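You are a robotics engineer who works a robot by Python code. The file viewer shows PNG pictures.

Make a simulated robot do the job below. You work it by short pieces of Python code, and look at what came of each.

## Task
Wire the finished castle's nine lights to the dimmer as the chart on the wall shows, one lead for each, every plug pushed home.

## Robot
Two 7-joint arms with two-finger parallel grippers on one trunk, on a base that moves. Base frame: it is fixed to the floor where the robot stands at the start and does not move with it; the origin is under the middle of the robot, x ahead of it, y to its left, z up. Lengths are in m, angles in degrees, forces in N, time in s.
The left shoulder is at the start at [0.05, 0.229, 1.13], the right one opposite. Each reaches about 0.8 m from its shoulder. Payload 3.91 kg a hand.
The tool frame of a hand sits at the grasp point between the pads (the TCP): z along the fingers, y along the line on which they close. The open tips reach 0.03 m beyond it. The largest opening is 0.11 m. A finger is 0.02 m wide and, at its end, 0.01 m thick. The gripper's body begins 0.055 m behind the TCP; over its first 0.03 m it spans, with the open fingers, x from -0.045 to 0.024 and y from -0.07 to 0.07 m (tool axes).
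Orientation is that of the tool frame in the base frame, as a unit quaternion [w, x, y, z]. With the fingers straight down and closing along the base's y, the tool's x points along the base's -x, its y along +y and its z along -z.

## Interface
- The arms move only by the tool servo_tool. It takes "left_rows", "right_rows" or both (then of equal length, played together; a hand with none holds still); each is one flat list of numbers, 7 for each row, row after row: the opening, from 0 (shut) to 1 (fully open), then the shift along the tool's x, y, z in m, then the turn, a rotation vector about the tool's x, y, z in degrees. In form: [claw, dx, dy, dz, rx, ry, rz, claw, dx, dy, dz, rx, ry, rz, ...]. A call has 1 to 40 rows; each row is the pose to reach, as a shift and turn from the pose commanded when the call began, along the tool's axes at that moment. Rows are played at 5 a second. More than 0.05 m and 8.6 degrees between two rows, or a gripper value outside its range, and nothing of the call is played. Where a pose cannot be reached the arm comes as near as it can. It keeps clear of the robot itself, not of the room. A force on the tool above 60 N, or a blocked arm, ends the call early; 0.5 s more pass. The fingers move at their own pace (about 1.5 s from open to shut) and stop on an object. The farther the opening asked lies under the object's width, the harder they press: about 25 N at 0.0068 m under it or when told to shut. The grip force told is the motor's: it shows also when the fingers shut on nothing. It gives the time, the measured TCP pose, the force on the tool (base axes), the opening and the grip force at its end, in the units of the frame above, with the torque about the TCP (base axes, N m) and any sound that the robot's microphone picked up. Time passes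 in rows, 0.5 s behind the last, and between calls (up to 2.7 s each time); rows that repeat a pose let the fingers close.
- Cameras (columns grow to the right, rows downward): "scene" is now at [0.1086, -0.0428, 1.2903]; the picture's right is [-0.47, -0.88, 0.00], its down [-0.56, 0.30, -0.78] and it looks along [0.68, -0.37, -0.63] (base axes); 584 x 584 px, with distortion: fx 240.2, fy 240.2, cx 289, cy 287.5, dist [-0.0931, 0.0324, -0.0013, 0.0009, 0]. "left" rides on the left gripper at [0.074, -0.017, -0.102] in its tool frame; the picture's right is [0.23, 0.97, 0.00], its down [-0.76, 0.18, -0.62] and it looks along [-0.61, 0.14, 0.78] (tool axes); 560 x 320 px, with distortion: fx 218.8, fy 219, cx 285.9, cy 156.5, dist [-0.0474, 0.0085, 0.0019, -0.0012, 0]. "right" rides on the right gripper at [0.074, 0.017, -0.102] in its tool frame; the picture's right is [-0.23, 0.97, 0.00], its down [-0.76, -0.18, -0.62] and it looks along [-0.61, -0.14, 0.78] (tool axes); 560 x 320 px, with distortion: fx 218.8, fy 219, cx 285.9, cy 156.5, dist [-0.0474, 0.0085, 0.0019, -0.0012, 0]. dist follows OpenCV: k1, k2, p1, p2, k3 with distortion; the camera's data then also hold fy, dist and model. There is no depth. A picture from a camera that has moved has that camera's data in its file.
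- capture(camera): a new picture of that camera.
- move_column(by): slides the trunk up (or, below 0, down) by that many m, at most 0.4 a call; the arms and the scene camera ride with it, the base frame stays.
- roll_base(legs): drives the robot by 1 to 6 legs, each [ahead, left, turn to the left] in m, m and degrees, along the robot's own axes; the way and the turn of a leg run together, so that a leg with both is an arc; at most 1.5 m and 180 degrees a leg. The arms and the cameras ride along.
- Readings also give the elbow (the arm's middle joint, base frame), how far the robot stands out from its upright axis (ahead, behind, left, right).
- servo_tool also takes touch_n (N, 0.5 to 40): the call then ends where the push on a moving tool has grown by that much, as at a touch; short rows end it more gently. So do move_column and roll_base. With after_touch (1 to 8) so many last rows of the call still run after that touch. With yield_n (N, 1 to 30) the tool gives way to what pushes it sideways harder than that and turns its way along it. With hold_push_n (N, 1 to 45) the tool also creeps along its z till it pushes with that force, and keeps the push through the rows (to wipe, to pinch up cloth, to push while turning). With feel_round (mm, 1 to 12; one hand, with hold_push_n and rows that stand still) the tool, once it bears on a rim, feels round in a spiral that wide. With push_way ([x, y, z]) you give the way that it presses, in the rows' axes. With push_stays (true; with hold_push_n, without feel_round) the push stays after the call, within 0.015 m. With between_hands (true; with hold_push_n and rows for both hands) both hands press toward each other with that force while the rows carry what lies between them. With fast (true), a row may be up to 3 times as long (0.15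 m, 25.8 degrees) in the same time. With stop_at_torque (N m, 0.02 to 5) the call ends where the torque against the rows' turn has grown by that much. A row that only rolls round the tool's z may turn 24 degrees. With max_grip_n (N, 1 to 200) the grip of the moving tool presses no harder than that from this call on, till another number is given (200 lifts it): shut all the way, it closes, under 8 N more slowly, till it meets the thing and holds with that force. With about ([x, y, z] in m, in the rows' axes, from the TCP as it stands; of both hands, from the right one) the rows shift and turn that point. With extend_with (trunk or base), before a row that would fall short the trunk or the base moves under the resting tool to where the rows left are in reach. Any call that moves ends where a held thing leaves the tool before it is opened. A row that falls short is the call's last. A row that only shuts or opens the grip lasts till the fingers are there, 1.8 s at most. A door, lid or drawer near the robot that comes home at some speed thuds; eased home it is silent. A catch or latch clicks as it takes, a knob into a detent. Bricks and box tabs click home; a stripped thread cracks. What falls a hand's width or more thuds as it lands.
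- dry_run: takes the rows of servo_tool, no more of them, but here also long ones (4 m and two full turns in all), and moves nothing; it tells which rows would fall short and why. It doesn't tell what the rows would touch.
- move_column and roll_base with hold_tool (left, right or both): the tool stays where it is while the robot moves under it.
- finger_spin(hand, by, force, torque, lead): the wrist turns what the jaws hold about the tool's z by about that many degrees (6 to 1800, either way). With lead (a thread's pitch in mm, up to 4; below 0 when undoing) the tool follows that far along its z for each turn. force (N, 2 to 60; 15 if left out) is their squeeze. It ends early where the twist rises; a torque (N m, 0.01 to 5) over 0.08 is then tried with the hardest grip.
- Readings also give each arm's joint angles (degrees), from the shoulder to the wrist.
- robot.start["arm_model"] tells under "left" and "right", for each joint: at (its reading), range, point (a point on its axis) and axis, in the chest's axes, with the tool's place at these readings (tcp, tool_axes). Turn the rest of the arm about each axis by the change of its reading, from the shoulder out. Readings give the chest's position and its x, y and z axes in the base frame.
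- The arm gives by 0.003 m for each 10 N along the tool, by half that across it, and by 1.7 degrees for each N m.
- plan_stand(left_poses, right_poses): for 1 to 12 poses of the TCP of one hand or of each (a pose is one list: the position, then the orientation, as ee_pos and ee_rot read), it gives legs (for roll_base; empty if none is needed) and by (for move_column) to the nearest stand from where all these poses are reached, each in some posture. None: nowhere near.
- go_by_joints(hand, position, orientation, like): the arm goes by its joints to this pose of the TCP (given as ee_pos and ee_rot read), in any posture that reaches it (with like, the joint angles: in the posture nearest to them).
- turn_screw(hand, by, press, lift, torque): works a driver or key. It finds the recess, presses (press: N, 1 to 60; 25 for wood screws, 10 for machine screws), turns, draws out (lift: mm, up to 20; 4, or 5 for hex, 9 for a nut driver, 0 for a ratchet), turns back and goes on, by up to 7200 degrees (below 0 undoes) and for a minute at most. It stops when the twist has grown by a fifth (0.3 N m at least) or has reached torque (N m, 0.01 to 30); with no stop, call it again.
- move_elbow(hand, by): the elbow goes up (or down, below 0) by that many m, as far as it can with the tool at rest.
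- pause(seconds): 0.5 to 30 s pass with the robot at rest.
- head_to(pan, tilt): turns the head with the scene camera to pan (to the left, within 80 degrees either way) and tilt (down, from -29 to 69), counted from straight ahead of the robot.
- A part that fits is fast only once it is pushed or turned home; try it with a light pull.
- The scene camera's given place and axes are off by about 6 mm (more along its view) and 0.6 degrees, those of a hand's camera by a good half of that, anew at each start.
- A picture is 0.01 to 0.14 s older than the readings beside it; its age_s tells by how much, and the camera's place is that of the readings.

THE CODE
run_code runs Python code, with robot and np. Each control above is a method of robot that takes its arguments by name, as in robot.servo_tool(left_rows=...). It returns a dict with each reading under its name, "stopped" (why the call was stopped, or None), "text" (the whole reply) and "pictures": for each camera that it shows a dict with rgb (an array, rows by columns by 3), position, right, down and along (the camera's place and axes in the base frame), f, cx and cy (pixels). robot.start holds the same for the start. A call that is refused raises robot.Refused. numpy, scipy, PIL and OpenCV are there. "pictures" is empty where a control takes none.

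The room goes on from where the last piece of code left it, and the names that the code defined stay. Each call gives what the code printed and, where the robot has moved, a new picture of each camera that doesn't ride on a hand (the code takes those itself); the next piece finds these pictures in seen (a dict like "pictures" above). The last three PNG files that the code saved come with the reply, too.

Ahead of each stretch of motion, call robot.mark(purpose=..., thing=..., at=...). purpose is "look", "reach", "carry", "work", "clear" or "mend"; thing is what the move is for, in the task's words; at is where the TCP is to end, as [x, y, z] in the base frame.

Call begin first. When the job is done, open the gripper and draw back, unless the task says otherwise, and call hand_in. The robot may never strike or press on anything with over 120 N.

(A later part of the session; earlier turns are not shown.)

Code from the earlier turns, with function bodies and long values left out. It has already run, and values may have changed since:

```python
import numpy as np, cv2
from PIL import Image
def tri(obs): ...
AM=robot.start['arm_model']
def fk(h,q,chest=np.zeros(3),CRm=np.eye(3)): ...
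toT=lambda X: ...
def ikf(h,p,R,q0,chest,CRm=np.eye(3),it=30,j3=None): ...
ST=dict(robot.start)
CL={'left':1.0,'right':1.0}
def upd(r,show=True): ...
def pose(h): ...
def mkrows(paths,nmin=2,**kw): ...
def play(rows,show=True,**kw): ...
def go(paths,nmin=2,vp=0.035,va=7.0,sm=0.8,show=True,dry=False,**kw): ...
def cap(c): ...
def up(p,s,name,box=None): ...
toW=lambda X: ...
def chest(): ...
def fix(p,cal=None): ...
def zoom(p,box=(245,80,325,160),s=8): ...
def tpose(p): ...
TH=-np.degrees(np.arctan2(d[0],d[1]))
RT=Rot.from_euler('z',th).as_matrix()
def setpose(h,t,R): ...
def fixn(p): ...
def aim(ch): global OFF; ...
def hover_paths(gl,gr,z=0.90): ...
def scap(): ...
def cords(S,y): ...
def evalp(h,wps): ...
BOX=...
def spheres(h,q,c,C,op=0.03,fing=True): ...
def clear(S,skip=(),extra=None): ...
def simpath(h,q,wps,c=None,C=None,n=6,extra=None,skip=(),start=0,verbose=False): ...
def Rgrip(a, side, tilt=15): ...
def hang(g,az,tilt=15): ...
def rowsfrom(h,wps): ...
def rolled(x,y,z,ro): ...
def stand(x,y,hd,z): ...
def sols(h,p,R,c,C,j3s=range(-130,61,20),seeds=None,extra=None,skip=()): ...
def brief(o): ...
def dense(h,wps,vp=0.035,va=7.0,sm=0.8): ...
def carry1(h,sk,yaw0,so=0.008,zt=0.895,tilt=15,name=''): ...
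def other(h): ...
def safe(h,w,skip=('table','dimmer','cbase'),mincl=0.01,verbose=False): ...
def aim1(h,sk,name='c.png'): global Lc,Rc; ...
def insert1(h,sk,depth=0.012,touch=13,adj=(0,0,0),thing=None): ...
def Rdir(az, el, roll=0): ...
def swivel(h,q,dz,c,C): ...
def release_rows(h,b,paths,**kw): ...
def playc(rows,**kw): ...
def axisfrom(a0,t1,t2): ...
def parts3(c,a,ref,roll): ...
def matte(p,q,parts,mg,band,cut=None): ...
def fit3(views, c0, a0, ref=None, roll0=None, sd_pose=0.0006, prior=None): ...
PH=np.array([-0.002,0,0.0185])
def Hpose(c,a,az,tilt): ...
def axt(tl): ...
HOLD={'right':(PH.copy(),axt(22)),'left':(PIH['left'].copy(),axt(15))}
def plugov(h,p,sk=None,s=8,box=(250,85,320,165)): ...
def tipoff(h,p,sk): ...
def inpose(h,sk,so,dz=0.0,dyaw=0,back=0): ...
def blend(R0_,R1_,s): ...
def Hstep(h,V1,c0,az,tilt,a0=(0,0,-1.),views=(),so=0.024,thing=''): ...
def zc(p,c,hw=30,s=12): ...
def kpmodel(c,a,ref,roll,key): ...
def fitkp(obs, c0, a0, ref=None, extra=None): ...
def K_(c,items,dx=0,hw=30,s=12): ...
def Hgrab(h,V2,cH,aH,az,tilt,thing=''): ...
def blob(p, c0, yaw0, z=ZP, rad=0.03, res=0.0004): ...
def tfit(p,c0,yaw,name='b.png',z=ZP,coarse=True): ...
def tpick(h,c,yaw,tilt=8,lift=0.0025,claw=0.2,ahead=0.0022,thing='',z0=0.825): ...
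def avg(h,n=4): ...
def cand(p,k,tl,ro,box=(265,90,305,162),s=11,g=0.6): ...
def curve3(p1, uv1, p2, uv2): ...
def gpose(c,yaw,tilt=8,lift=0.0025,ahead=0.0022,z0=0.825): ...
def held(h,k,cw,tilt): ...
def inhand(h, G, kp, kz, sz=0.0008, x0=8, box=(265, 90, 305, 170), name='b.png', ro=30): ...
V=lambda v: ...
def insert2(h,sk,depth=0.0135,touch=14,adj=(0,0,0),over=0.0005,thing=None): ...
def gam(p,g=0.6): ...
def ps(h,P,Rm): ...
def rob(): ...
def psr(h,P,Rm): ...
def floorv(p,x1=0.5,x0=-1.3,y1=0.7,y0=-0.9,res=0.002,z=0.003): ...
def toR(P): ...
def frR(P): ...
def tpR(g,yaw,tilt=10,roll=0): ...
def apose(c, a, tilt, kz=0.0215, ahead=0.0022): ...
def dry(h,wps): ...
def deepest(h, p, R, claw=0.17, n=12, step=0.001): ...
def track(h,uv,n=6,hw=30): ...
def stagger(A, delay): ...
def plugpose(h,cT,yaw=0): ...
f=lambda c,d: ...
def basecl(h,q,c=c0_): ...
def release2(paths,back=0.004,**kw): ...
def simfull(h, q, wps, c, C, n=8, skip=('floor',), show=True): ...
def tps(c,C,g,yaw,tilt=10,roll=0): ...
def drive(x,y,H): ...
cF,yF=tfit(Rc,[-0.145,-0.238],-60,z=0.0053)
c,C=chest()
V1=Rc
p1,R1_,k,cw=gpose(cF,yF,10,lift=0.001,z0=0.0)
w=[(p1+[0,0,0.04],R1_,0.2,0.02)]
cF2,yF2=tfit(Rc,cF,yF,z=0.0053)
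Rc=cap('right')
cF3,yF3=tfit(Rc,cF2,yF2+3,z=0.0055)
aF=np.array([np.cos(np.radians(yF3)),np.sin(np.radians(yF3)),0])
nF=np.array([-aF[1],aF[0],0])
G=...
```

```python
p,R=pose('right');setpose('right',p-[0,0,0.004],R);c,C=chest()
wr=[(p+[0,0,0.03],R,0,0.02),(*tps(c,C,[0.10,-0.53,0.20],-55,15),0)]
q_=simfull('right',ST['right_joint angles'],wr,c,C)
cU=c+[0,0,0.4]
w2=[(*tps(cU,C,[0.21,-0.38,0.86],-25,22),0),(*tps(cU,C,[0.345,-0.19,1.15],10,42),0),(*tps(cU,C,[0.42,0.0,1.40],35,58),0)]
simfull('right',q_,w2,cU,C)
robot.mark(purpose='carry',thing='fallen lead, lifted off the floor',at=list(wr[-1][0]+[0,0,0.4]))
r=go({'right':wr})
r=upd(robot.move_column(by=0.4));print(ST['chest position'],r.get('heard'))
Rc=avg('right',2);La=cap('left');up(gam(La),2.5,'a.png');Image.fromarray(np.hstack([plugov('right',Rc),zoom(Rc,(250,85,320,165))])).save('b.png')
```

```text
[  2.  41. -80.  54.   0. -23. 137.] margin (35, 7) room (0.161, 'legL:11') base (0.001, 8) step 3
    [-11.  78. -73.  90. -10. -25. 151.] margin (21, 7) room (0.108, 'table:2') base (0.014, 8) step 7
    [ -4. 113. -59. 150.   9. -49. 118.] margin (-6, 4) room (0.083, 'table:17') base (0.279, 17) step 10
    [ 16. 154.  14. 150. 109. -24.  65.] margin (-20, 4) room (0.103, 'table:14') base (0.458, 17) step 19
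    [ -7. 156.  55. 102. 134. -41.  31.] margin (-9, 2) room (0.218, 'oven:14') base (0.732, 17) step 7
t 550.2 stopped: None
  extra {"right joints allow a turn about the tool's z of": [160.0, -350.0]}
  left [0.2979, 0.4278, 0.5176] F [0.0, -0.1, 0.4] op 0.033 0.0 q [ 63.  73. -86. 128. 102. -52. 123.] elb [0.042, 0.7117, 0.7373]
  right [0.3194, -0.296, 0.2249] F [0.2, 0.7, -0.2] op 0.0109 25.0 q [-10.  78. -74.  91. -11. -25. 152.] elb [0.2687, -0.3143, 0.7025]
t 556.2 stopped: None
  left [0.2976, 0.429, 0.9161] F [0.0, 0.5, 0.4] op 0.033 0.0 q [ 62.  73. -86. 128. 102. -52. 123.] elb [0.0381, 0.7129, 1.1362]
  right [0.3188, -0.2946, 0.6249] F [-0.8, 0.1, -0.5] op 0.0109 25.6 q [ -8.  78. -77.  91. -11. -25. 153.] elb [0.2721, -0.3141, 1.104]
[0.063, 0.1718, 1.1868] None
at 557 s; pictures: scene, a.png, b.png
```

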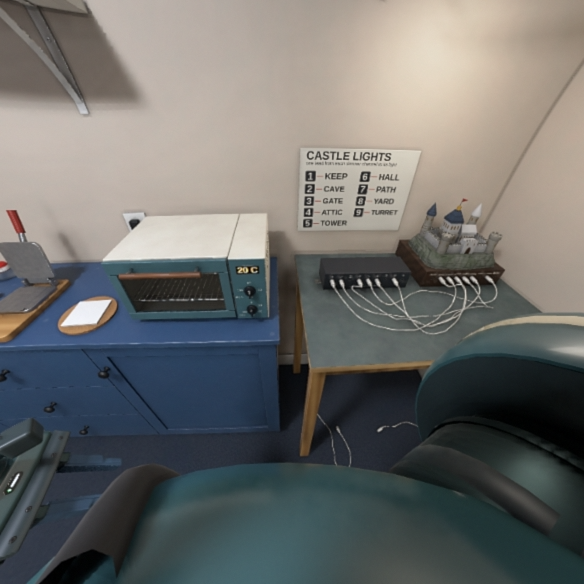

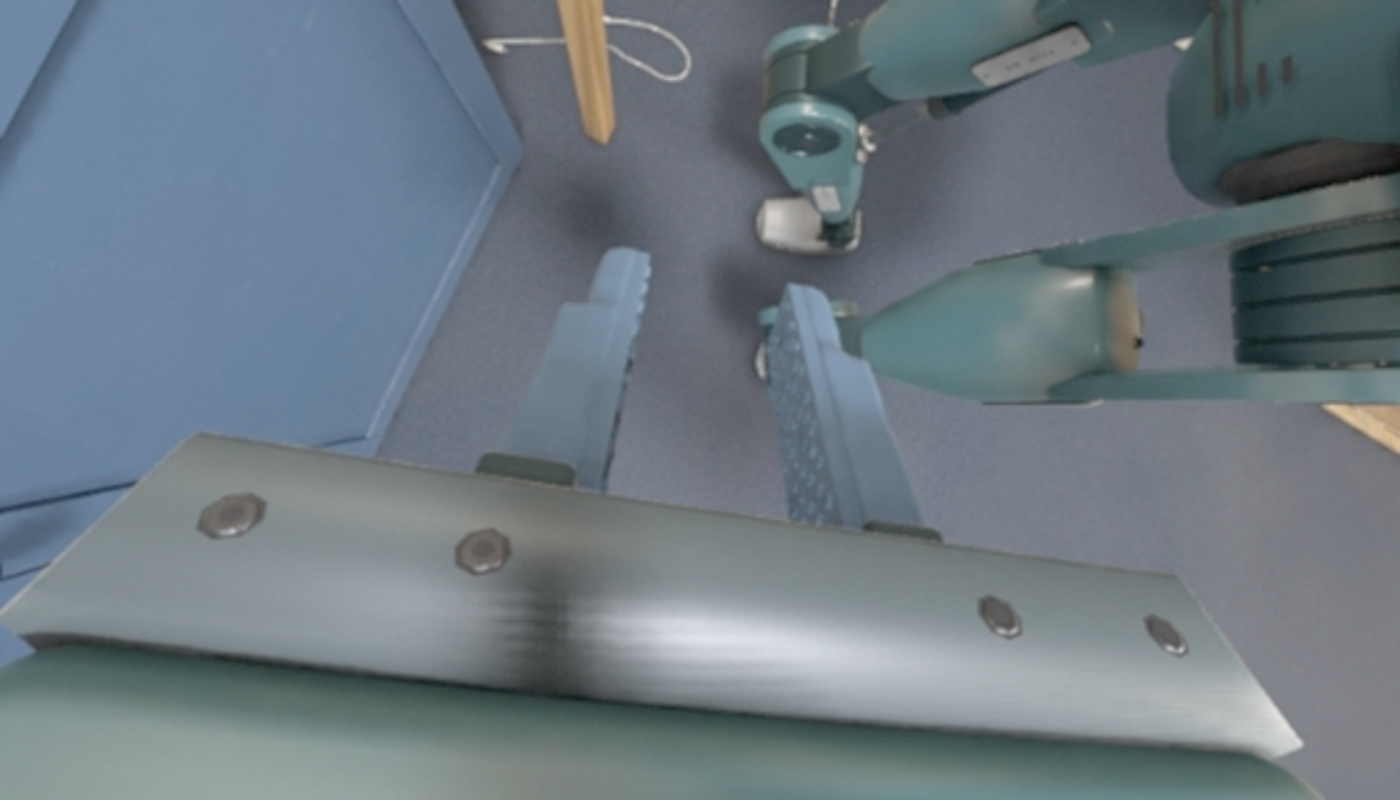

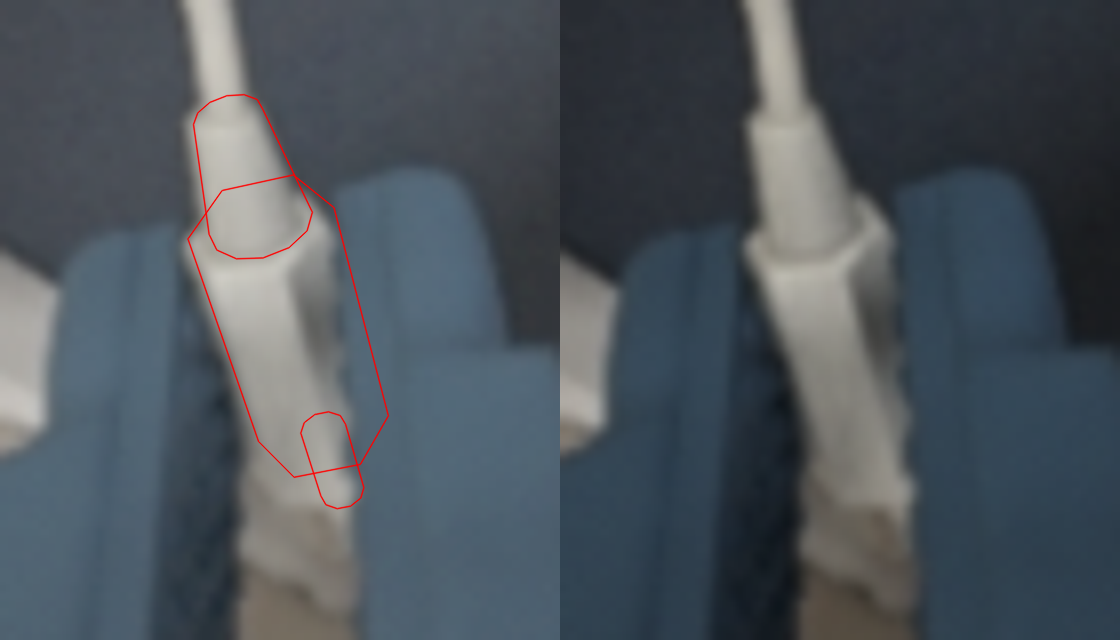

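```python
import inspect
print(AM['right']['range'],AM['left']['range'])
print(ST['right_joint angles'],ST['left_joint angles'],chest(),CL)
```

```text
[[-66.0, 170.0], [-23.0, 147.0], [-147.0, 147.0], [2.0, 144.0], [-164.0, 164.0], [-115.0, 115.0], [-172.0, 172.0]] [[-66.0, 170.0], [-23.0, 147.0], [-147.0, 147.0], [2.0, 144.0], [-164.0, 164.0], [-115.0, 115.0], [-172.0, 172.0]]
[-8.4, 78.2, -76.8, 91.0, -11.4, -24.8, 153.1] [62.3, 73.0, -85.7, 128.1, 101.7, -52.4, 122.7] (array([0.063 , 0.1718, 1.1868]), array([[ 0.9493, -0.3143,  0.    ],
       [ 0.3143,  0.9493, -0.0001],
       [ 0.    ,  0.    ,  1.    ]])) {'left': 0.30000000000000004, 'right': 0.0}
at 557 s; pictures: none, as the robot has not moved
```

```python
S=cap('scene');Rr=cap('right');Lf=cap('left')
up(gam(S),2,'a.png');up(gam(Rr),2.5,'b.png')
Image.fromarray(np.hstack([plugov('right',Rr),zoom(Rr,(250,85,320,165))])).save('c.png')
print(BOX);print(ST['right_opening'],ST.get('head'),[k for k in ST])
```

```text
{'table': ([0, -0.796, 0.73], [0.545, 0.002, 0.825]), 'legR': ([0.015, -0.78, 0], [0.07, -0.725, 0.8]), 'legL': ([0.015, -0.07, 0], [0.07, -0.015, 0.8]), 'dimmer': ([0.3, -0.378, 0.82], [0.42, -0.078, 0.89]), 'cbase': ([0.3, -0.742, 0.82], [0.53, -0.433, 0.89]), 'castle': ([0.327, -0.72, 0.88], [0.52, -0.45, 1.15]), 'wall': ([-3, -2, 0], [3, -0.821, 3]), 'cab': ([0.11, 0.085, 0], [0.6, 2, 0.83]), 'oven': ([0.17, 0.1, 0.8], [0.55, 0.7, 1.1]), 'floor': ([-5, -5, -1], [5, 5, 0])}
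0.0109 None ['stopped', 'text', 'clock', 'left_ee_pos', 'left_ee_rot', 'left_ft_force', 'left_torque', 'left_opening', 'left_finger_force', 'left_joint angles', 'left_elbow', 'right_ee_pos', 'right_ee_rot', 'right_ft_force', 'right_torque', 'right_opening', 'right_finger_force', 'right_joint angles', 'right_elbow', 'trunk travel left (down, up)', 'robot x, y, heading', 'stands out', 'chest position', 'chest axes', 'head pan, tilt', 'pictures', 'arm_model', "left joints allow a turn about the tool's z of", 'taken', "right joints allow a turn about the tool's z of", 'stopped in row 7 (left hand)', 'left_mean force', 'right_mean force', 'stopped in row 5 (left hand)', 'the left tool went since the first touch', 'heard', 'stopped in row 3 (left hand)', 'right hand out of reach, approached as far as the arm can', 'stopped in row 9 (right hand)']
at 561 s; pictures: a.png, b.png, c.png
```

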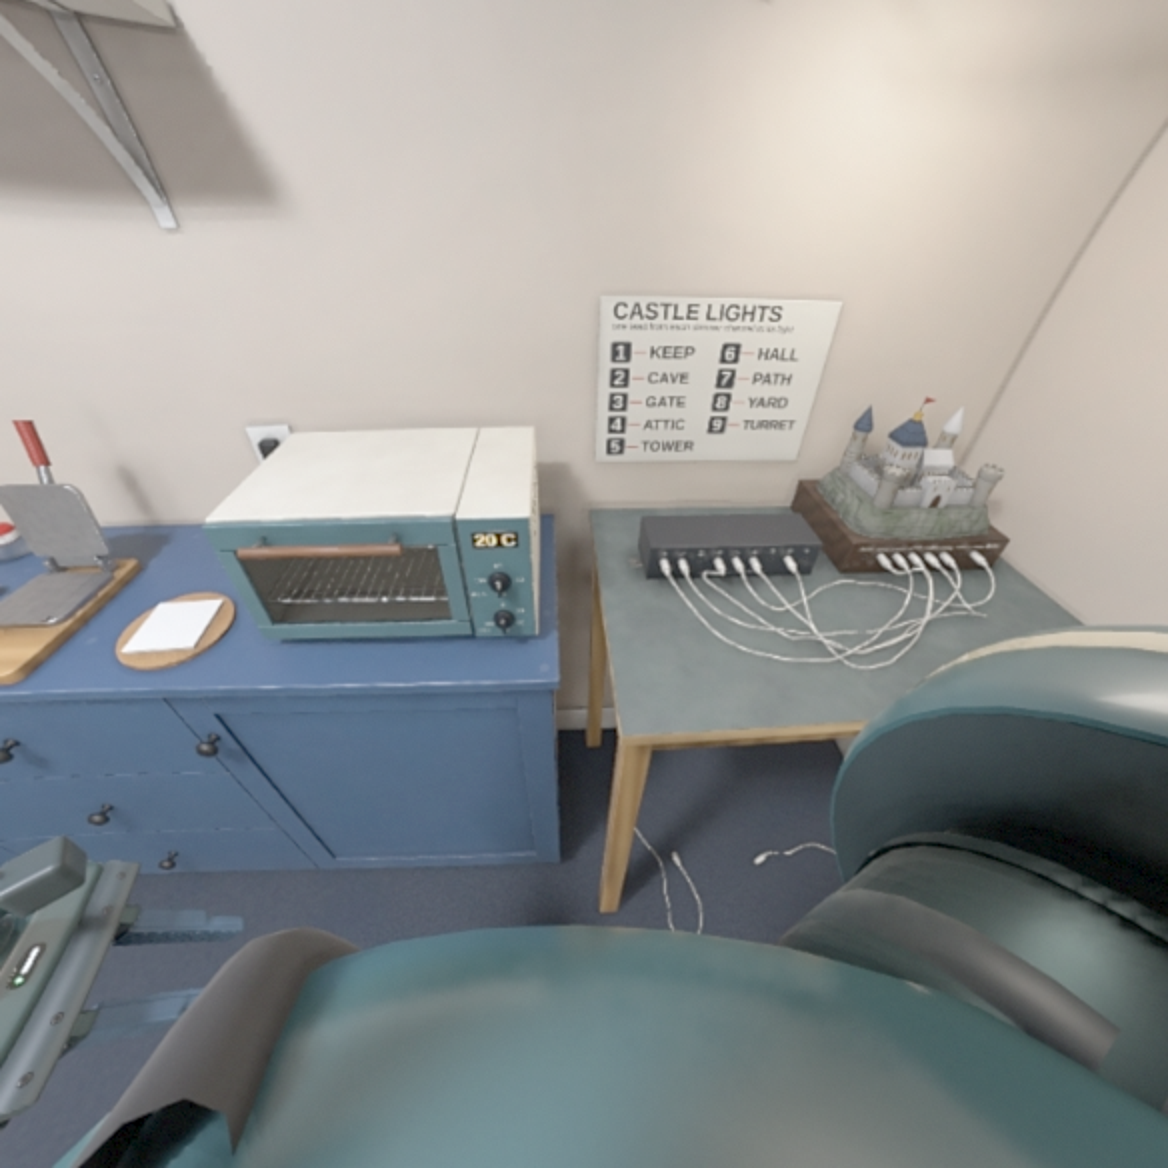

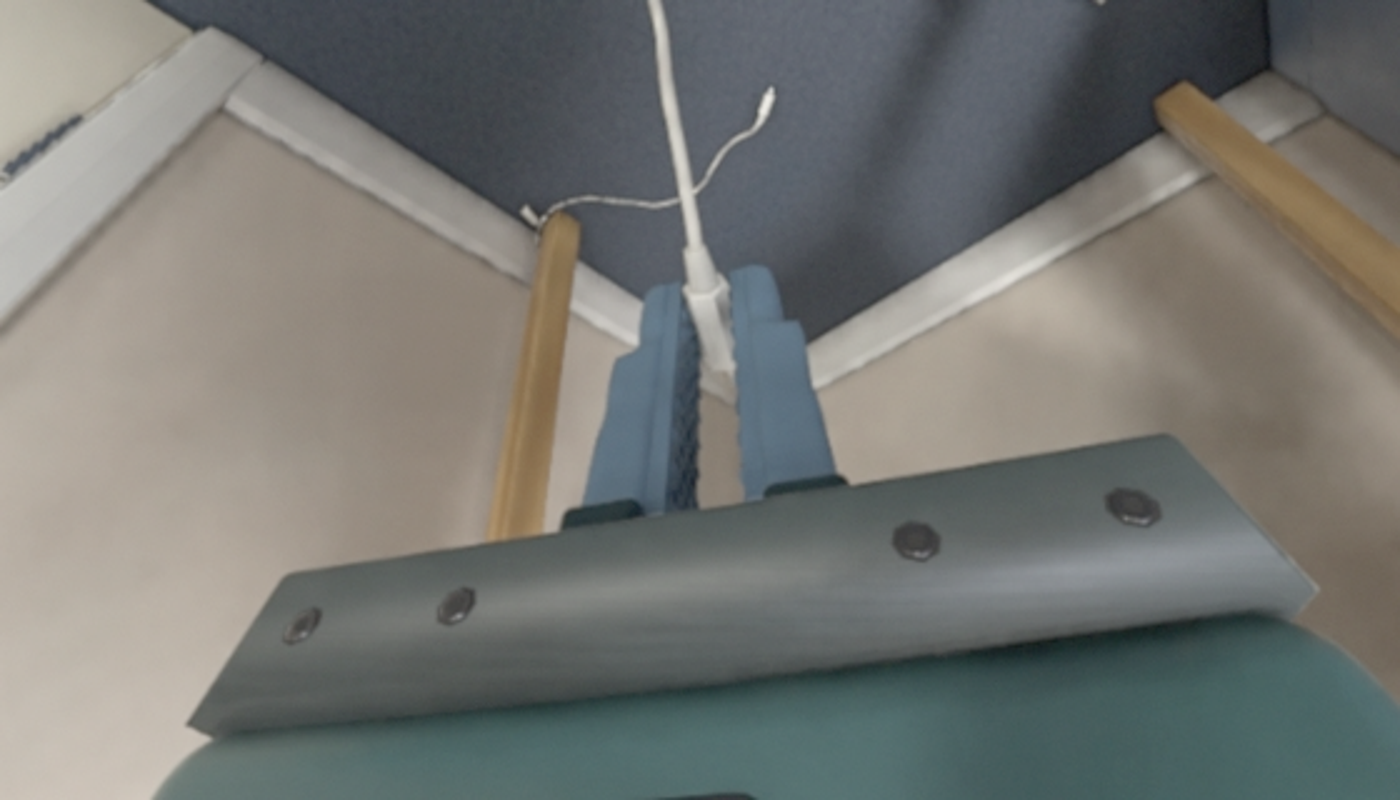

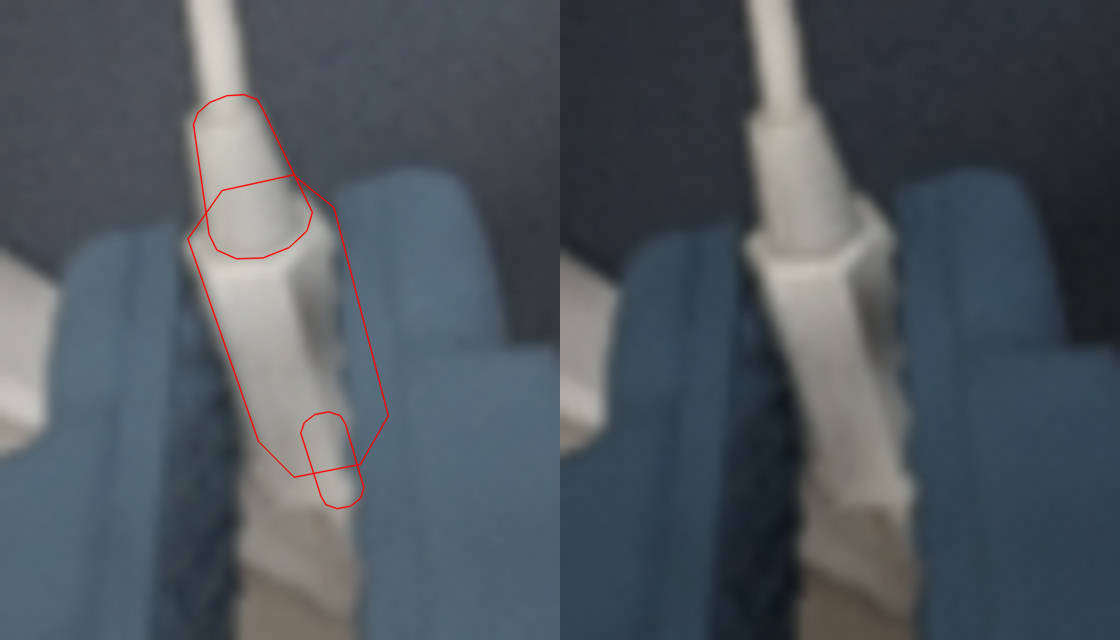

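```python
k,tl=inhand('right',G,{'boot':V(118),'rear':V(275),'front':V(508),'tip':V(558)},0.021,ro=0)
print(HOLD)
c,C=chest();q0=ST['right_joint angles']
for name,w in {
 'A':[tpR([0.25,-0.50,0.90],-35,30),tpR([0.45,-0.30,1.20],0,50),tpR([0.47,0.0,1.40],35,55)],
 'B':[tpR([0.22,-0.55,0.90],-40,30),tpR([0.42,-0.40,1.15],-5,50),tpR([0.50,-0.2,1.33],20,55),tpR([0.45,0.02,1.40],35,55)],
 'C':[tpR([0.25,-0.45,0.85],-20,30),tpR([0.44,-0.22,1.05],20,45),tpR([0.47,-0.05,1.25],35,55),tpR([0.45,0.02,1.40],35,55)],
}.items():
    print(name,[toT(x[0]).round(2) for x in w]);simfull('right',q0,w,c,C)
```

```text
in hand [-0.0023  0.      0.0208] tilt 4.2 res [ 0.5 -0.5 -0.3  0.2 -0.2] sd [0.5 0.8 0.9]
{'right': (array([-0.002 ,  0.    ,  0.0245]), array([-0.9781,  0.    ,  0.2079])), 'left': (array([-0.002 ,  0.    ,  0.0187]), array([-0.9272,  0.    ,  0.3746]))}
A [array([-0.01, -0.26,  0.92]), array([ 0.08, -0.01,  1.21]), array([-0.02,  0.26,  1.41])]
    [ -1. 128. -60. 138.   6. -30. 134.] margin (6, 4) room (0.019, 'table:17') base (0.295, 17) step 9
    [  6. 173. -11. 131.  29.   6. 138.] margin (-26, 2) room (0.107, 'table:14') base (0.54, 17) step 7
    [  5. 189.  16.  91.  34.  41. 149.] margin (-42, 2) room (0.161, 'oven:17') base (0.778, 8) step 8
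B [array([-0.02, -0.32,  0.92]), array([ 0.09, -0.11,  1.16]), array([0.09, 0.1 , 1.34]), array([-0.05,  0.27,  1.41])]
    [ -1. 130. -69. 132.  -8. -24. 149.] margin (12, 4) room (0.022, 'table:17') base (0.299, 17) step 8
    [  9. 158. -28. 133.  -2.  -1. 151.] margin (-11, 2) room (0.1, 'table:14') base (0.549, 8) step 6
    [  5. 166.   6. 107.   5.  26. 157.] margin (-19, 2) room (0.168, 'oven:17') base (0.735, 8) step 5
    [  4. 181.  27.  92.  14.  37. 167.] margin (-34, 2) room (0.243, 'oven:14') base (0.78, 0) step 3
C [array([-0.03, -0.22,  0.87]), array([0.04, 0.06, 1.07]), array([-0.  ,  0.22,  1.26]), array([-0.05,  0.27,  1.41])]
    [ -1. 115. -63. 138.  -5. -36. 123.] margin (6, 4) room (0.027, 'table:14') base (0.286, 17) step 8
    [-20. 140.   8. 138.  36. -22. 101.] margin (-3, 4) room (0.045, 'table:14') base (0.462, 17) step 11
    [ -1. 178.  18. 119.  57.  15. 112.] margin (-31, 2) room (0.103, 'oven:14') base (0.64, 8) step 6
    [ 10. 198.  10.  92.  50.  47. 143.] margin (-51, 2) room (0.219, 'oven:14') base (0.776, 0) step 5
at 561 s; pictures: b.png
```

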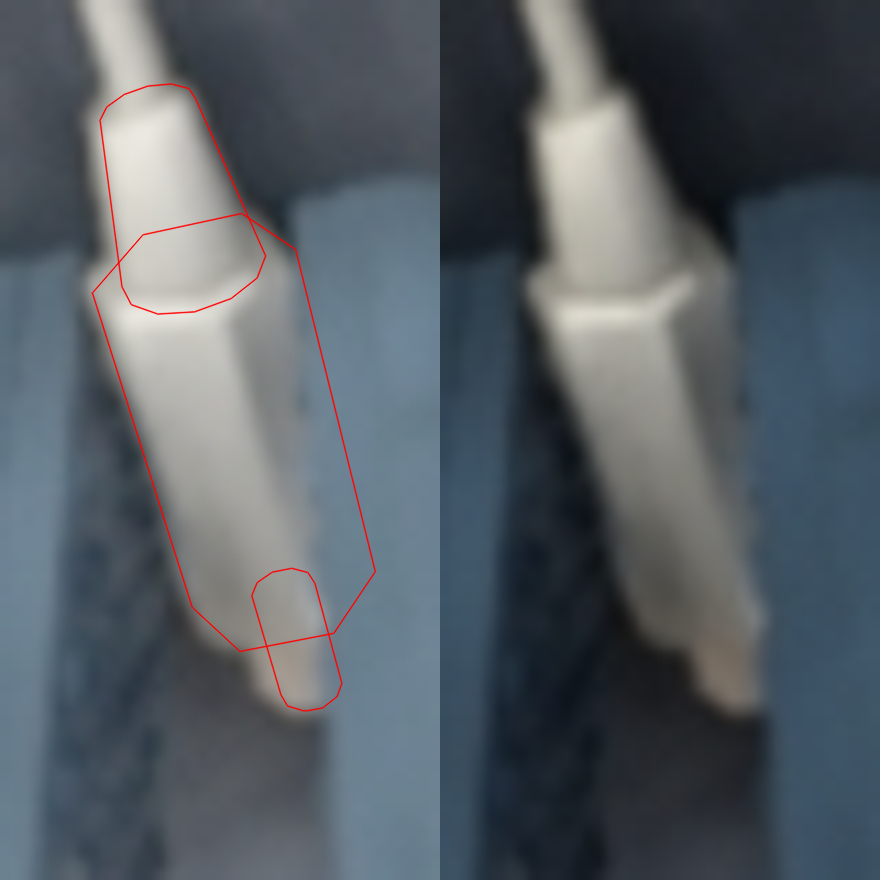

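```python
HOLD['right']=(k,axt(tl))
pH,RH=tpR([0.45,0.02,1.40],35,55)
q1,e,_=ikf('right',pH,RH,[109,11,-42,92,70,-101,40],c,C);print(q1.round(),e)
q0=np.array(ST['right_joint angles']);p0,_=pose('right');W=[]
for s in np.linspace(0,1,11):
    q=q0+(q1-q0)*s;t,R,pts,_=fk('right',q,c,C);d=(pH-p0)/np.linalg.norm(pH-p0);dev=np.linalg.norm((t-p0)-((t-p0)@d)*d)
    print(round(s,1),'robot',toR(t).round(2),'T',toT(t).round(2),'dev',round(dev,2),'z',(R[:,2]@rob()[1]).round(2),clear(spheres('right',q,c,C),('floor',),other('right')),'elbow',toR(pts[3]).round(2))
    W.append((t,R))
for name,w in {
 'A':[tpR([0.25,-0.50,0.90],-35,30),tpR([0.45,-0.30,1.20],0,50),tpR([0.47,0.0,1.40],35,55)],
 'J':W[1:]}.items():
    print(name,dry('right',[(a,b,0) for a,b in w]))
```

```text
[ 109.   11.  -43.   92.   69. -101.   41.] 8.870759445995144e-05
0.0 robot [ 0.09 -0.53  0.62] T [-0.13 -0.36  0.62] dev 0.0 z [ 0.15 -0.21 -0.97] (0.08949389312559958, 'table:11') elbow [ 0.04 -0.53  1.1 ]
0.1 robot [ 0.22 -0.49  0.62] T [-0.03 -0.27  0.62] dev 0.12 z [ 0.33 -0.23 -0.92] (0.006759143143756981, 'table:11') elbow [ 0.06 -0.52  1.07]
0.2 robot [ 0.34 -0.44  0.66] T [ 0.06 -0.17  0.66] dev 0.22 z [ 0.45 -0.25 -0.86] (-0.036, 'table:10') elbow [ 0.09 -0.51  1.04]
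0.3 robot [ 0.45 -0.39  0.72] T [ 0.14 -0.08  0.72] dev 0.29 z [ 0.54 -0.23 -0.81] (-0.042, 'table:7') elbow [ 0.13 -0.49  1.03]
0.4 robot [ 0.54 -0.34  0.8 ] T [0.19 0.   0.8 ] dev 0.34 z [ 0.61 -0.18 -0.77] (-0.011, 'table:12') elbow [ 0.18 -0.46  1.03]
0.5 robot [ 0.6  -0.28  0.9 ] T [0.22 0.08 0.9 ] dev 0.36 z [ 0.67 -0.09 -0.74] (-0.03299088169681493, 'oven:11') elbow [ 0.23 -0.44  1.05]
0.6 robot [ 0.63 -0.21  1.01] T [0.23 0.16 1.01] dev 0.34 z [ 0.71  0.02 -0.7 ] (-0.036, 'oven:10') elbow [ 0.28 -0.41  1.08]
0.7 robot [ 0.63 -0.15  1.13] T [0.2  0.21 1.13] dev 0.3 z [ 0.74  0.16 -0.66] (-0.0006566329741738326, 'oven:14') elbow [ 0.31 -0.38  1.12]
0.8 robot [ 0.59 -0.09  1.24] T [0.14 0.25 1.24] dev 0.22 z [ 0.74  0.29 -0.61] (0.11519948932578956, 'oven:14') elbow [ 0.34 -0.35  1.18]
0.9 robot [ 0.53 -0.03  1.34] T [0.05 0.27 1.34] dev 0.11 z [ 0.71  0.4  -0.58] (0.19206368483989472, 'oven:2') elbow [ 0.34 -0.31  1.24]
1.0 robot [0.43 0.01 1.41] T [-0.05  0.27  1.41] dev 0.0 z [ 0.67  0.47 -0.57] (0.22924041149553537, 'oven:2') elbow [ 0.33 -0.28  1.3 ]
A right hand would fall short: row 2, 3 (row 2: joint 4 at its end (1 is at the shoulder); short by 0.324 m and 32.0 degrees; another posture of the arm reaches the last pose; with extend_with the robot looks for a place from which the rows are in reach)
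J every row is in reach
at 564 s; pictures: scene
```

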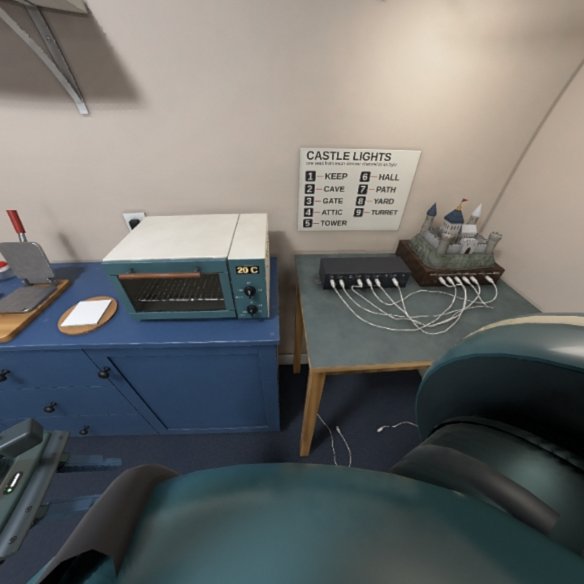

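```python
WR=[(toR(t),rob()[1].T@R) for t,R in W]   # the arc in the robot's frame
c2,C2=stand(-0.65,-0.11,10,c[2])
for s in np.linspace(0,1,11):
    q=q0+(q1-q0)*s;print(round(s,1),clear(spheres('right',q,c2,C2),('floor',)))
gp=np.array([c2[0],c2[1],0])+C2@WR[0][0]
robot.mark(purpose='carry',thing='lead for channel 3 (GATE)',at=list(gp))
r=drive(-0.65,-0.11,10)
```

```text
0.0 (0.12391514542211408, 'wall:2')
0.1 (0.1387978184619098, 'wall:2')
0.2 (0.1596976340147635, 'wall:2')
0.3 (0.10145154077117316, 'table:17')
0.4 (0.023354015857761524, 'table:17')
0.5 (0.04148416764038684, 'table:14')
0.6 (0.15515575509713742, 'table:14')
0.7 (0.26071720803959564, 'oven:17')
0.8 (0.29096124019569203, 'oven:17')
0.9 (0.377114004454337, 'oven:14')
1.0 (0.42428281867587386, 'wall:2')
t 566.7 stopped: None
  left [0.1263, 0.1914, 0.9176] F [0.0, 1.1, 0.5] op 0.033 0.1 q [ 62.  73. -86. 128. 102. -52. 123.] elb [-0.0464, 0.5331, 1.1382]
  right [-0.039, -0.5121, 0.6239] F [-0.7, 0.4, -0.2] op 0.0109 24.7 q [ -8.  78. -77.  91. -11. -25. 152.] elb [-0.0934, -0.5233, 1.1058]
leg [ -0.26   -0.119 -15.09 ] now [-0.65  -0.116] 10.0 None
at 567 s; pictures: scene
```

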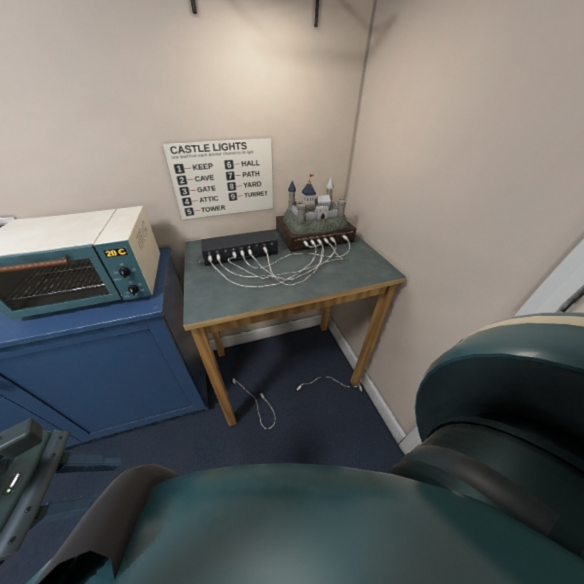

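```python
o,Rb=rob();HT=np.degrees(np.arctan2(Rb[1,0],Rb[0,0]))-TH;c,C=chest()
w=[]
for i,(p_,R_) in enumerate(WR[1:],1):
    s=i/10;p_=p_.copy();p_[0]-=0.055*np.sin(np.pi*s)**2;w.append((frR(p_),Rb@R_,0))
pt=[0.437,0.0,c[2]-0.405];ph,Rh=Hpose(frR(pt),[0,0,-1],HT-100,24);wl=[(ph-Rh[:,2]*0.12+Rh[:,1]*0.035,Rh,0.3)]
simfull('right',ST['right_joint angles'],w,c,C,n=3);simfull('left',ST['left_joint angles'],wl,c,C)
rows=mkrows({'right':w,'left':wl},vp=0.04);print(len(rows['right']),np.linalg.norm(np.diff(rows['right'][:,1:4],axis=0),axis=1).max(),np.linalg.norm(np.diff(rows['right'][:,4:],axis=0),axis=1).max())
print(robot.dry_run(**{h+'_rows':[float(x) for x in v.ravel()] for h,v in rows.items()})['text'])
```

```text
[  2.  72. -73.  91.  -6. -32. 144.] margin (23, 7) room (0.121, 'wall:2') base (0.251, 8) step 3
    [ 12.  67. -71.  94.   0. -40. 136.] margin (31, 7) room (0.135, 'wall:2') base (0.258, 8) step 4
    [ 23.  63. -68.  98.   8. -48. 126.] margin (40, 7) room (0.138, 'table:17') base (0.292, 8) step 4
    [ 34.  59. -66. 103.  17. -57. 116.] margin (41, 4) room (0.074, 'table:17') base (0.356, 8) step 4
    [ 47.  54. -63. 106.  27. -65. 105.] margin (38, 4) room (0.056, 'table:17') base (0.442, 8) step 4
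    [ 61.  46. -60. 106.  38. -73.  94.] margin (37, 4) room (0.093, 'table:14') base (0.541, 8) step 5
    [ 75.  38. -58. 103.  48. -80.  82.] margin (35, 6) room (0.197, 'table:14') base (0.612, 2) step 5
    [ 89.  29. -55.  98.  58. -85.  69.] margin (30, 6) room (0.295, 'oven:17') base (0.659, 2) step 5
    [101.  22. -52.  95.  67. -90.  56.] margin (25, 6) room (0.337, 'oven:17') base (0.688, 0) step 5
    [113.  16. -49.  93.  76. -96.  43.] margin (19, 6) room (0.372, 'wall:2') base (0.709, 0) step 4
    [ 47.  48. -76.  81. 139. -59.  77.] margin (21, 4) room (0.232, 'table:14') base (0.394, 17) step 7
34 0.038841911799031056 6.94763764890214
every row is in reach
at 570 s; pictures: scene
```

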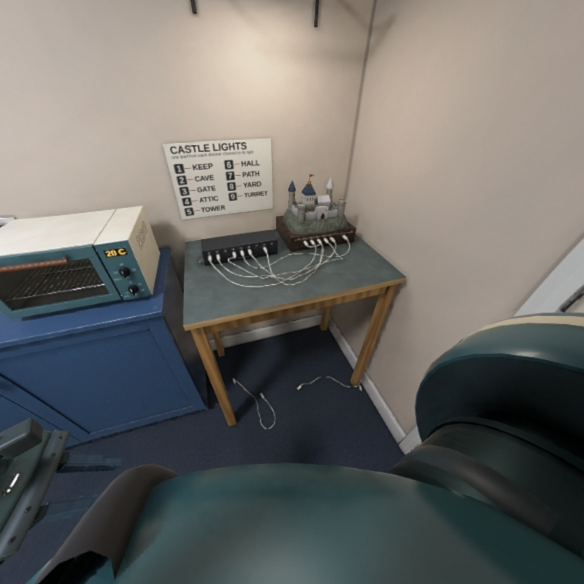

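```python
robot.mark(purpose='carry',thing='lead for channel 3 (GATE)',at=list(w[-1][0]))
r=play(rows);print(ST['head pan, tilt'],r.get('heard'))
V1=cap('left');up(V1,2.5,'a.png');Rr=cap('right');up(Rr,2,'b.png')
```

```text
t 577.5 stopped: None
  extra {"left joints allow a turn about the tool's z of": [260.0, -110.0], "right joints allow a turn about the tool's z of": [130.0, -210.0]}
  left [0.2478, 0.1586, 0.8387] F [0.1, -1.0, -0.5] op 0.033 0.0 q [ 47.  47. -76.  81. 138. -60.  78.] elb [0.0298, 0.4614, 1.038]
  right [0.2655, 0.0379, 1.4138] F [0.6, 0.0, -0.4] op 0.0106 25.0 q [112.  16. -48.  94.  75. -97.  43.] elb [0.1733, -0.2721, 1.3135]
[-28.4, 39.1] None
at 579 s; pictures: scene, a.png, b.png
```

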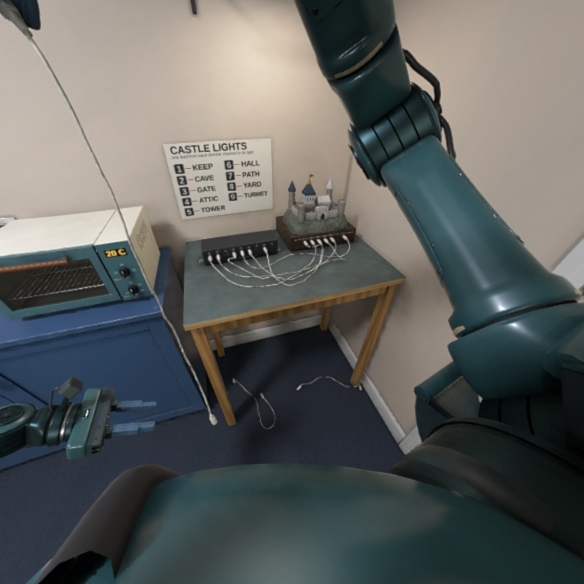

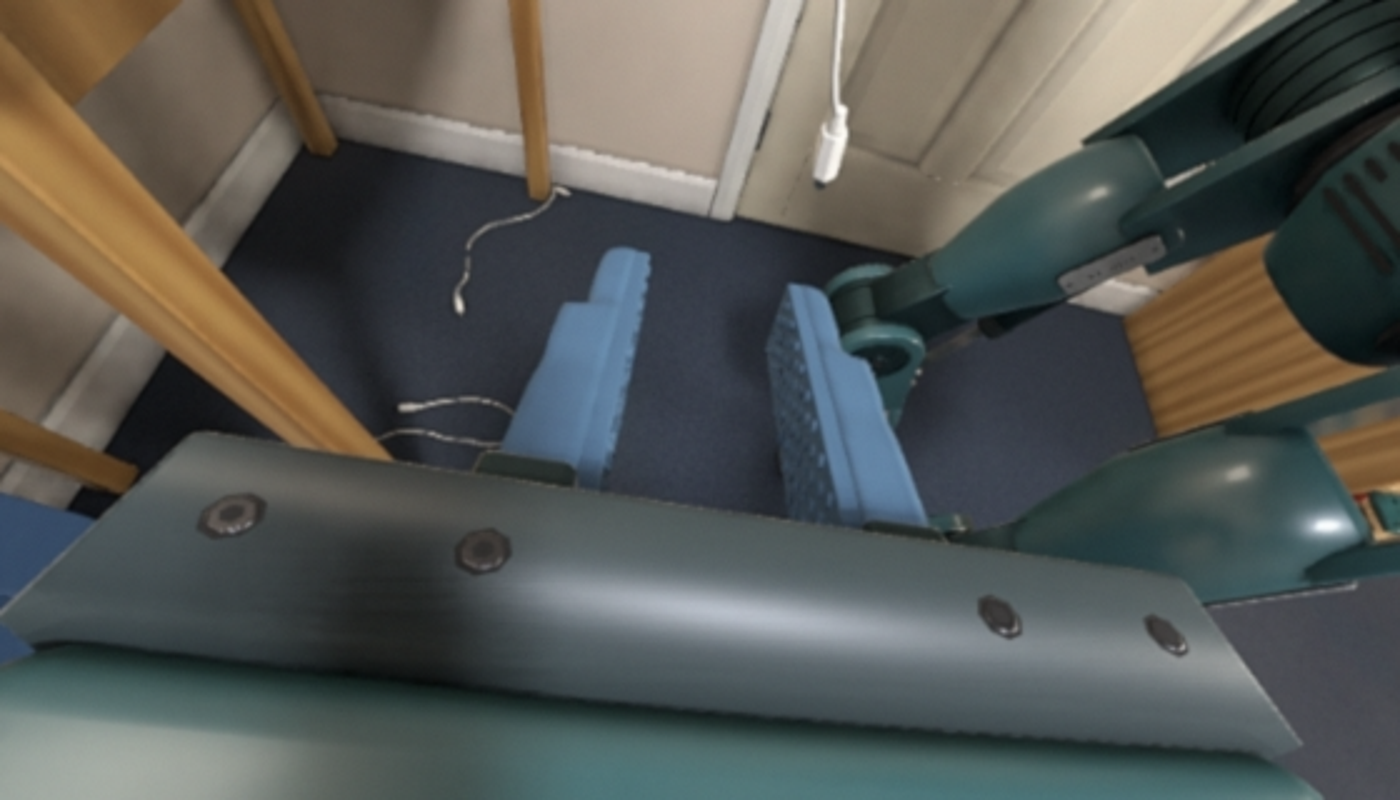

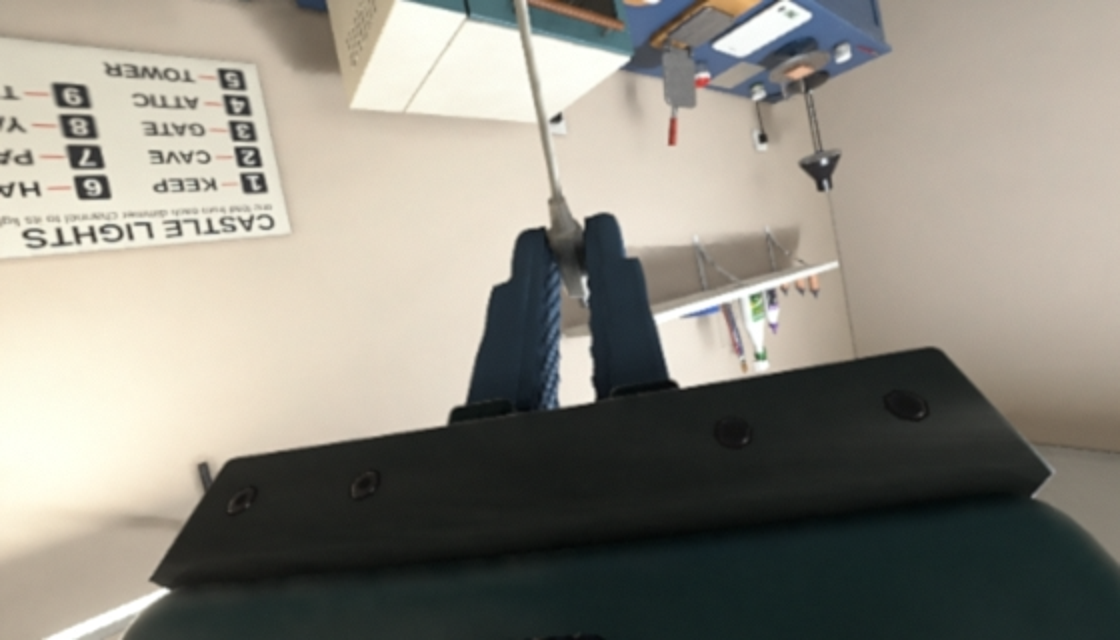

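```python
V1,out=track('left',(332,60),n=6)
Sc=cap('scene');Image.fromarray(np.hstack([zc(V1,out[-1],30,10),zc(Sc,(213,419),30,10)])).save('a.png')
```

```text
[(np.int64(302), np.int64(42)), (np.int64(302), np.int64(42)), (np.int64(302), np.int64(42)), (np.int64(302), np.int64(42)), (np.int64(302), np.int64(42)), (np.int64(302), np.int64(42))]
at 584 s; pictures: b.png, a.png
```

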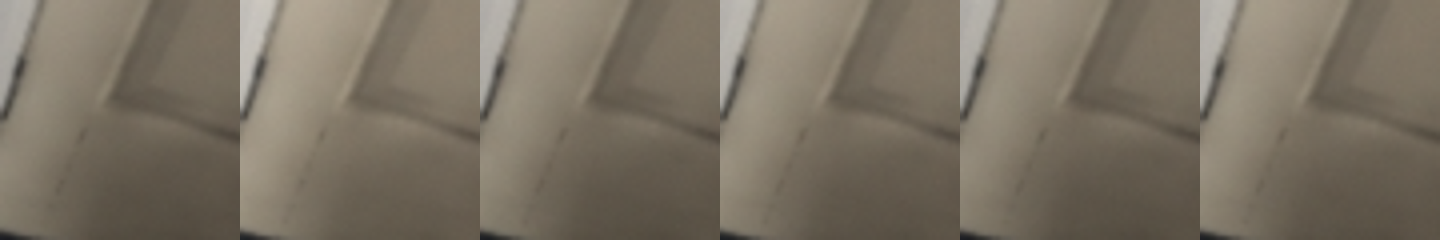

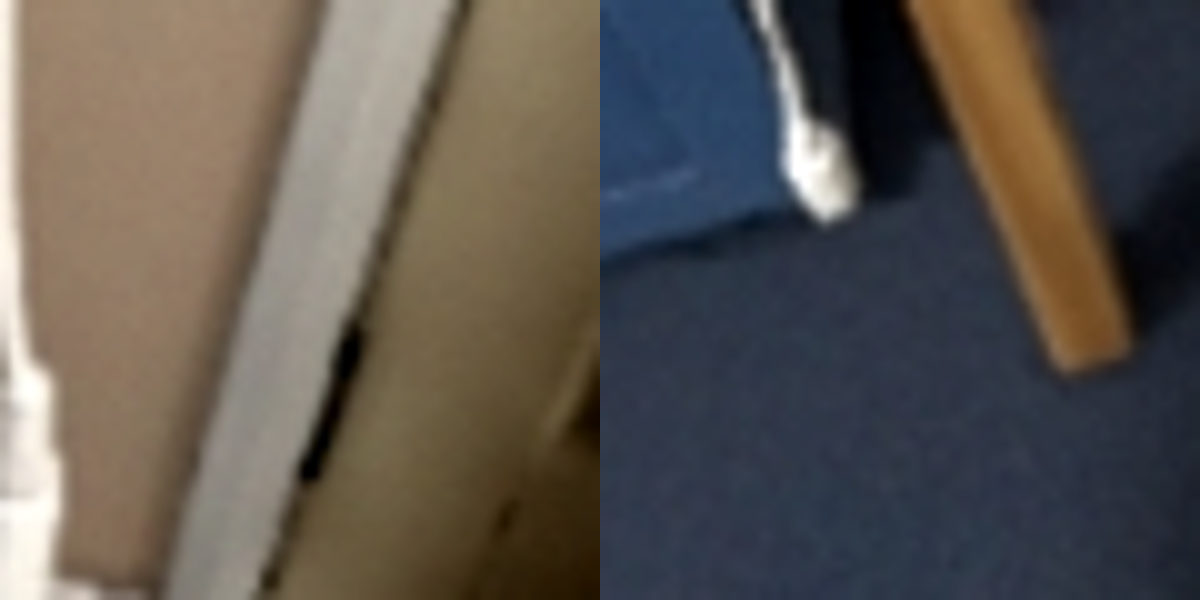

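```python
V1,out=track('left',(273,62),n=5,hw=22)
Sc=cap('scene');Image.fromarray(np.hstack([zc(V1,(273,62),30,10),zc(Sc,(205,406),30,10)])).save('a.png');up(V1,2.5,'c.png')
```

```text
[(np.int64(269), np.int64(60)), (np.int64(269), np.int64(60)), (np.int64(269), np.int64(60)), (np.int64(269), np.int64(63)), (np.int64(269), np.int64(60))]
at 588 s; pictures: b.png, a.png, c.png
```

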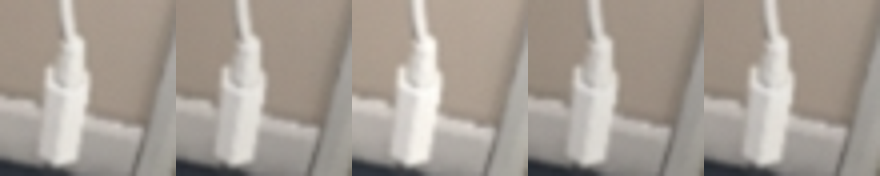

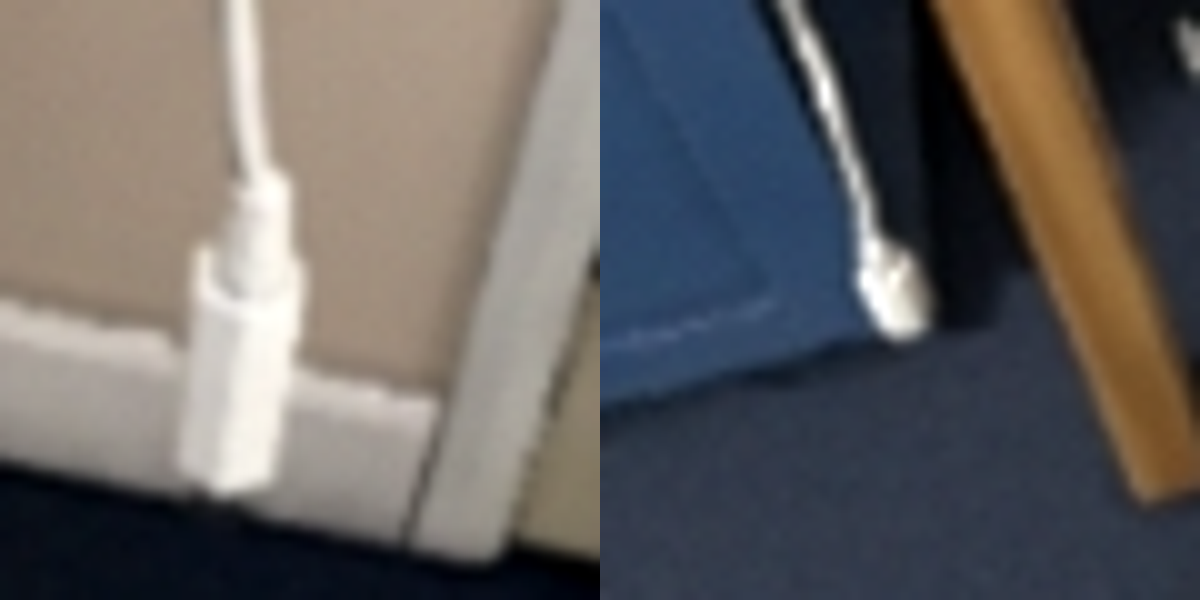

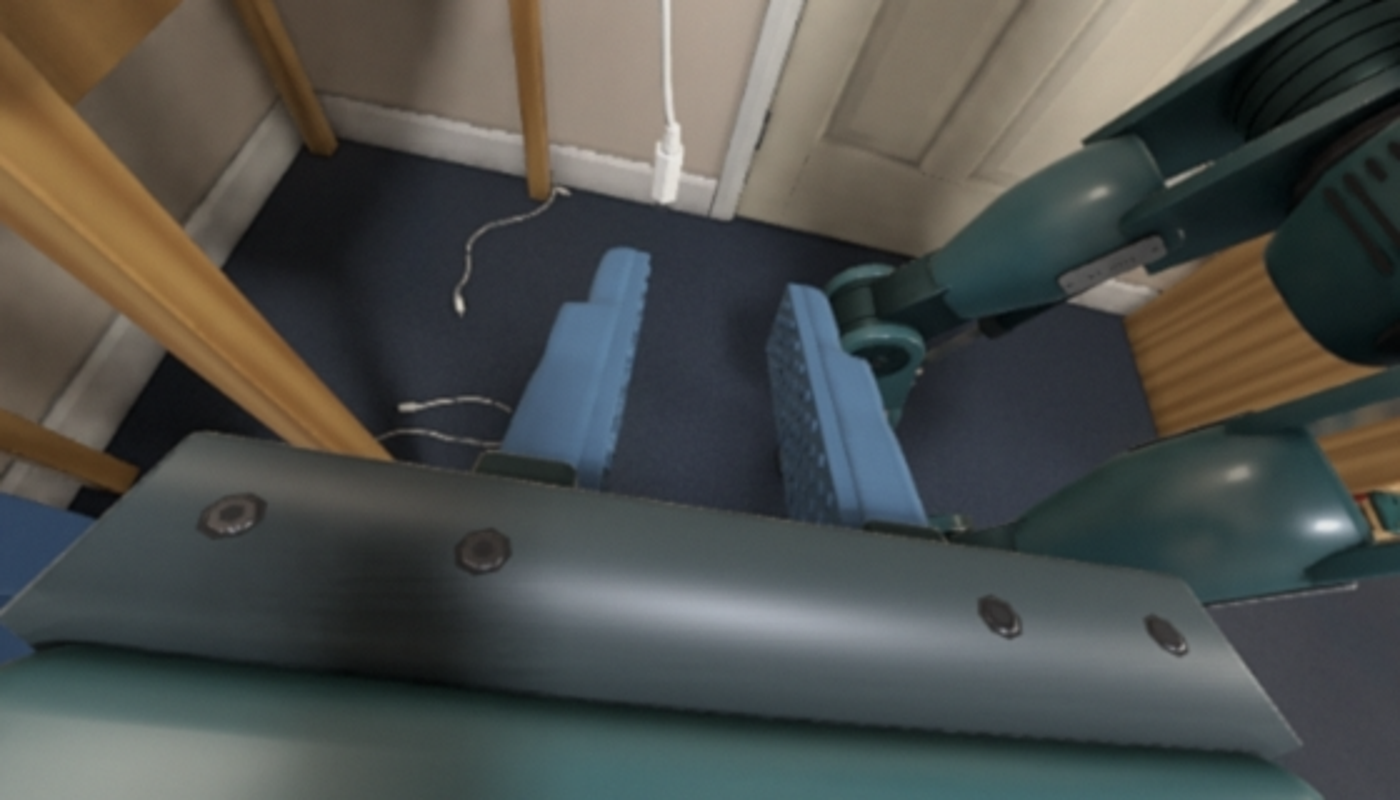

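```python
c0,res=tri([(fixn(V1),266.5,69.5),(fix(Sc),204,405.3)]);print(toR(c0),res)
a0=np.array([0,0,-1.])
c1,a1,ro,o=fit3([(V1,fixn(V1),1),(Sc,fix(Sc),0.5)],c0,a0,prior=lambda c,a:np.r_[(c-c0)/0.004*0.35,(a-a0)/0.1*0.35])
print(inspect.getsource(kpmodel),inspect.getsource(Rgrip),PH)
```

```text
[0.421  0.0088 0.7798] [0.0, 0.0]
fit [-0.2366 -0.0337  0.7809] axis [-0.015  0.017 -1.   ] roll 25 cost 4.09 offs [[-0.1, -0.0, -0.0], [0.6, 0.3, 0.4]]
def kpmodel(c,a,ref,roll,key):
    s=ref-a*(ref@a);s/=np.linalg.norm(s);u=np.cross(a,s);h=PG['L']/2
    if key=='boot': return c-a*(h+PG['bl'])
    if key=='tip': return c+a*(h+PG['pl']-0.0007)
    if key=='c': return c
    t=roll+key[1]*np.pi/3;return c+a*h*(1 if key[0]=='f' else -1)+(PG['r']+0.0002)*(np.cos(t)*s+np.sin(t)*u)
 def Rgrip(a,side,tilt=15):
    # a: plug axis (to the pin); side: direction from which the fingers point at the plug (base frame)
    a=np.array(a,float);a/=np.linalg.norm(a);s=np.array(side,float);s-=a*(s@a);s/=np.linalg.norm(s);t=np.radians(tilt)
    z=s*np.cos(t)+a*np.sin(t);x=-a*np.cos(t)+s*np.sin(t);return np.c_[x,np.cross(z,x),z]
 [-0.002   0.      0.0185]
at 588 s; pictures: c.png
```

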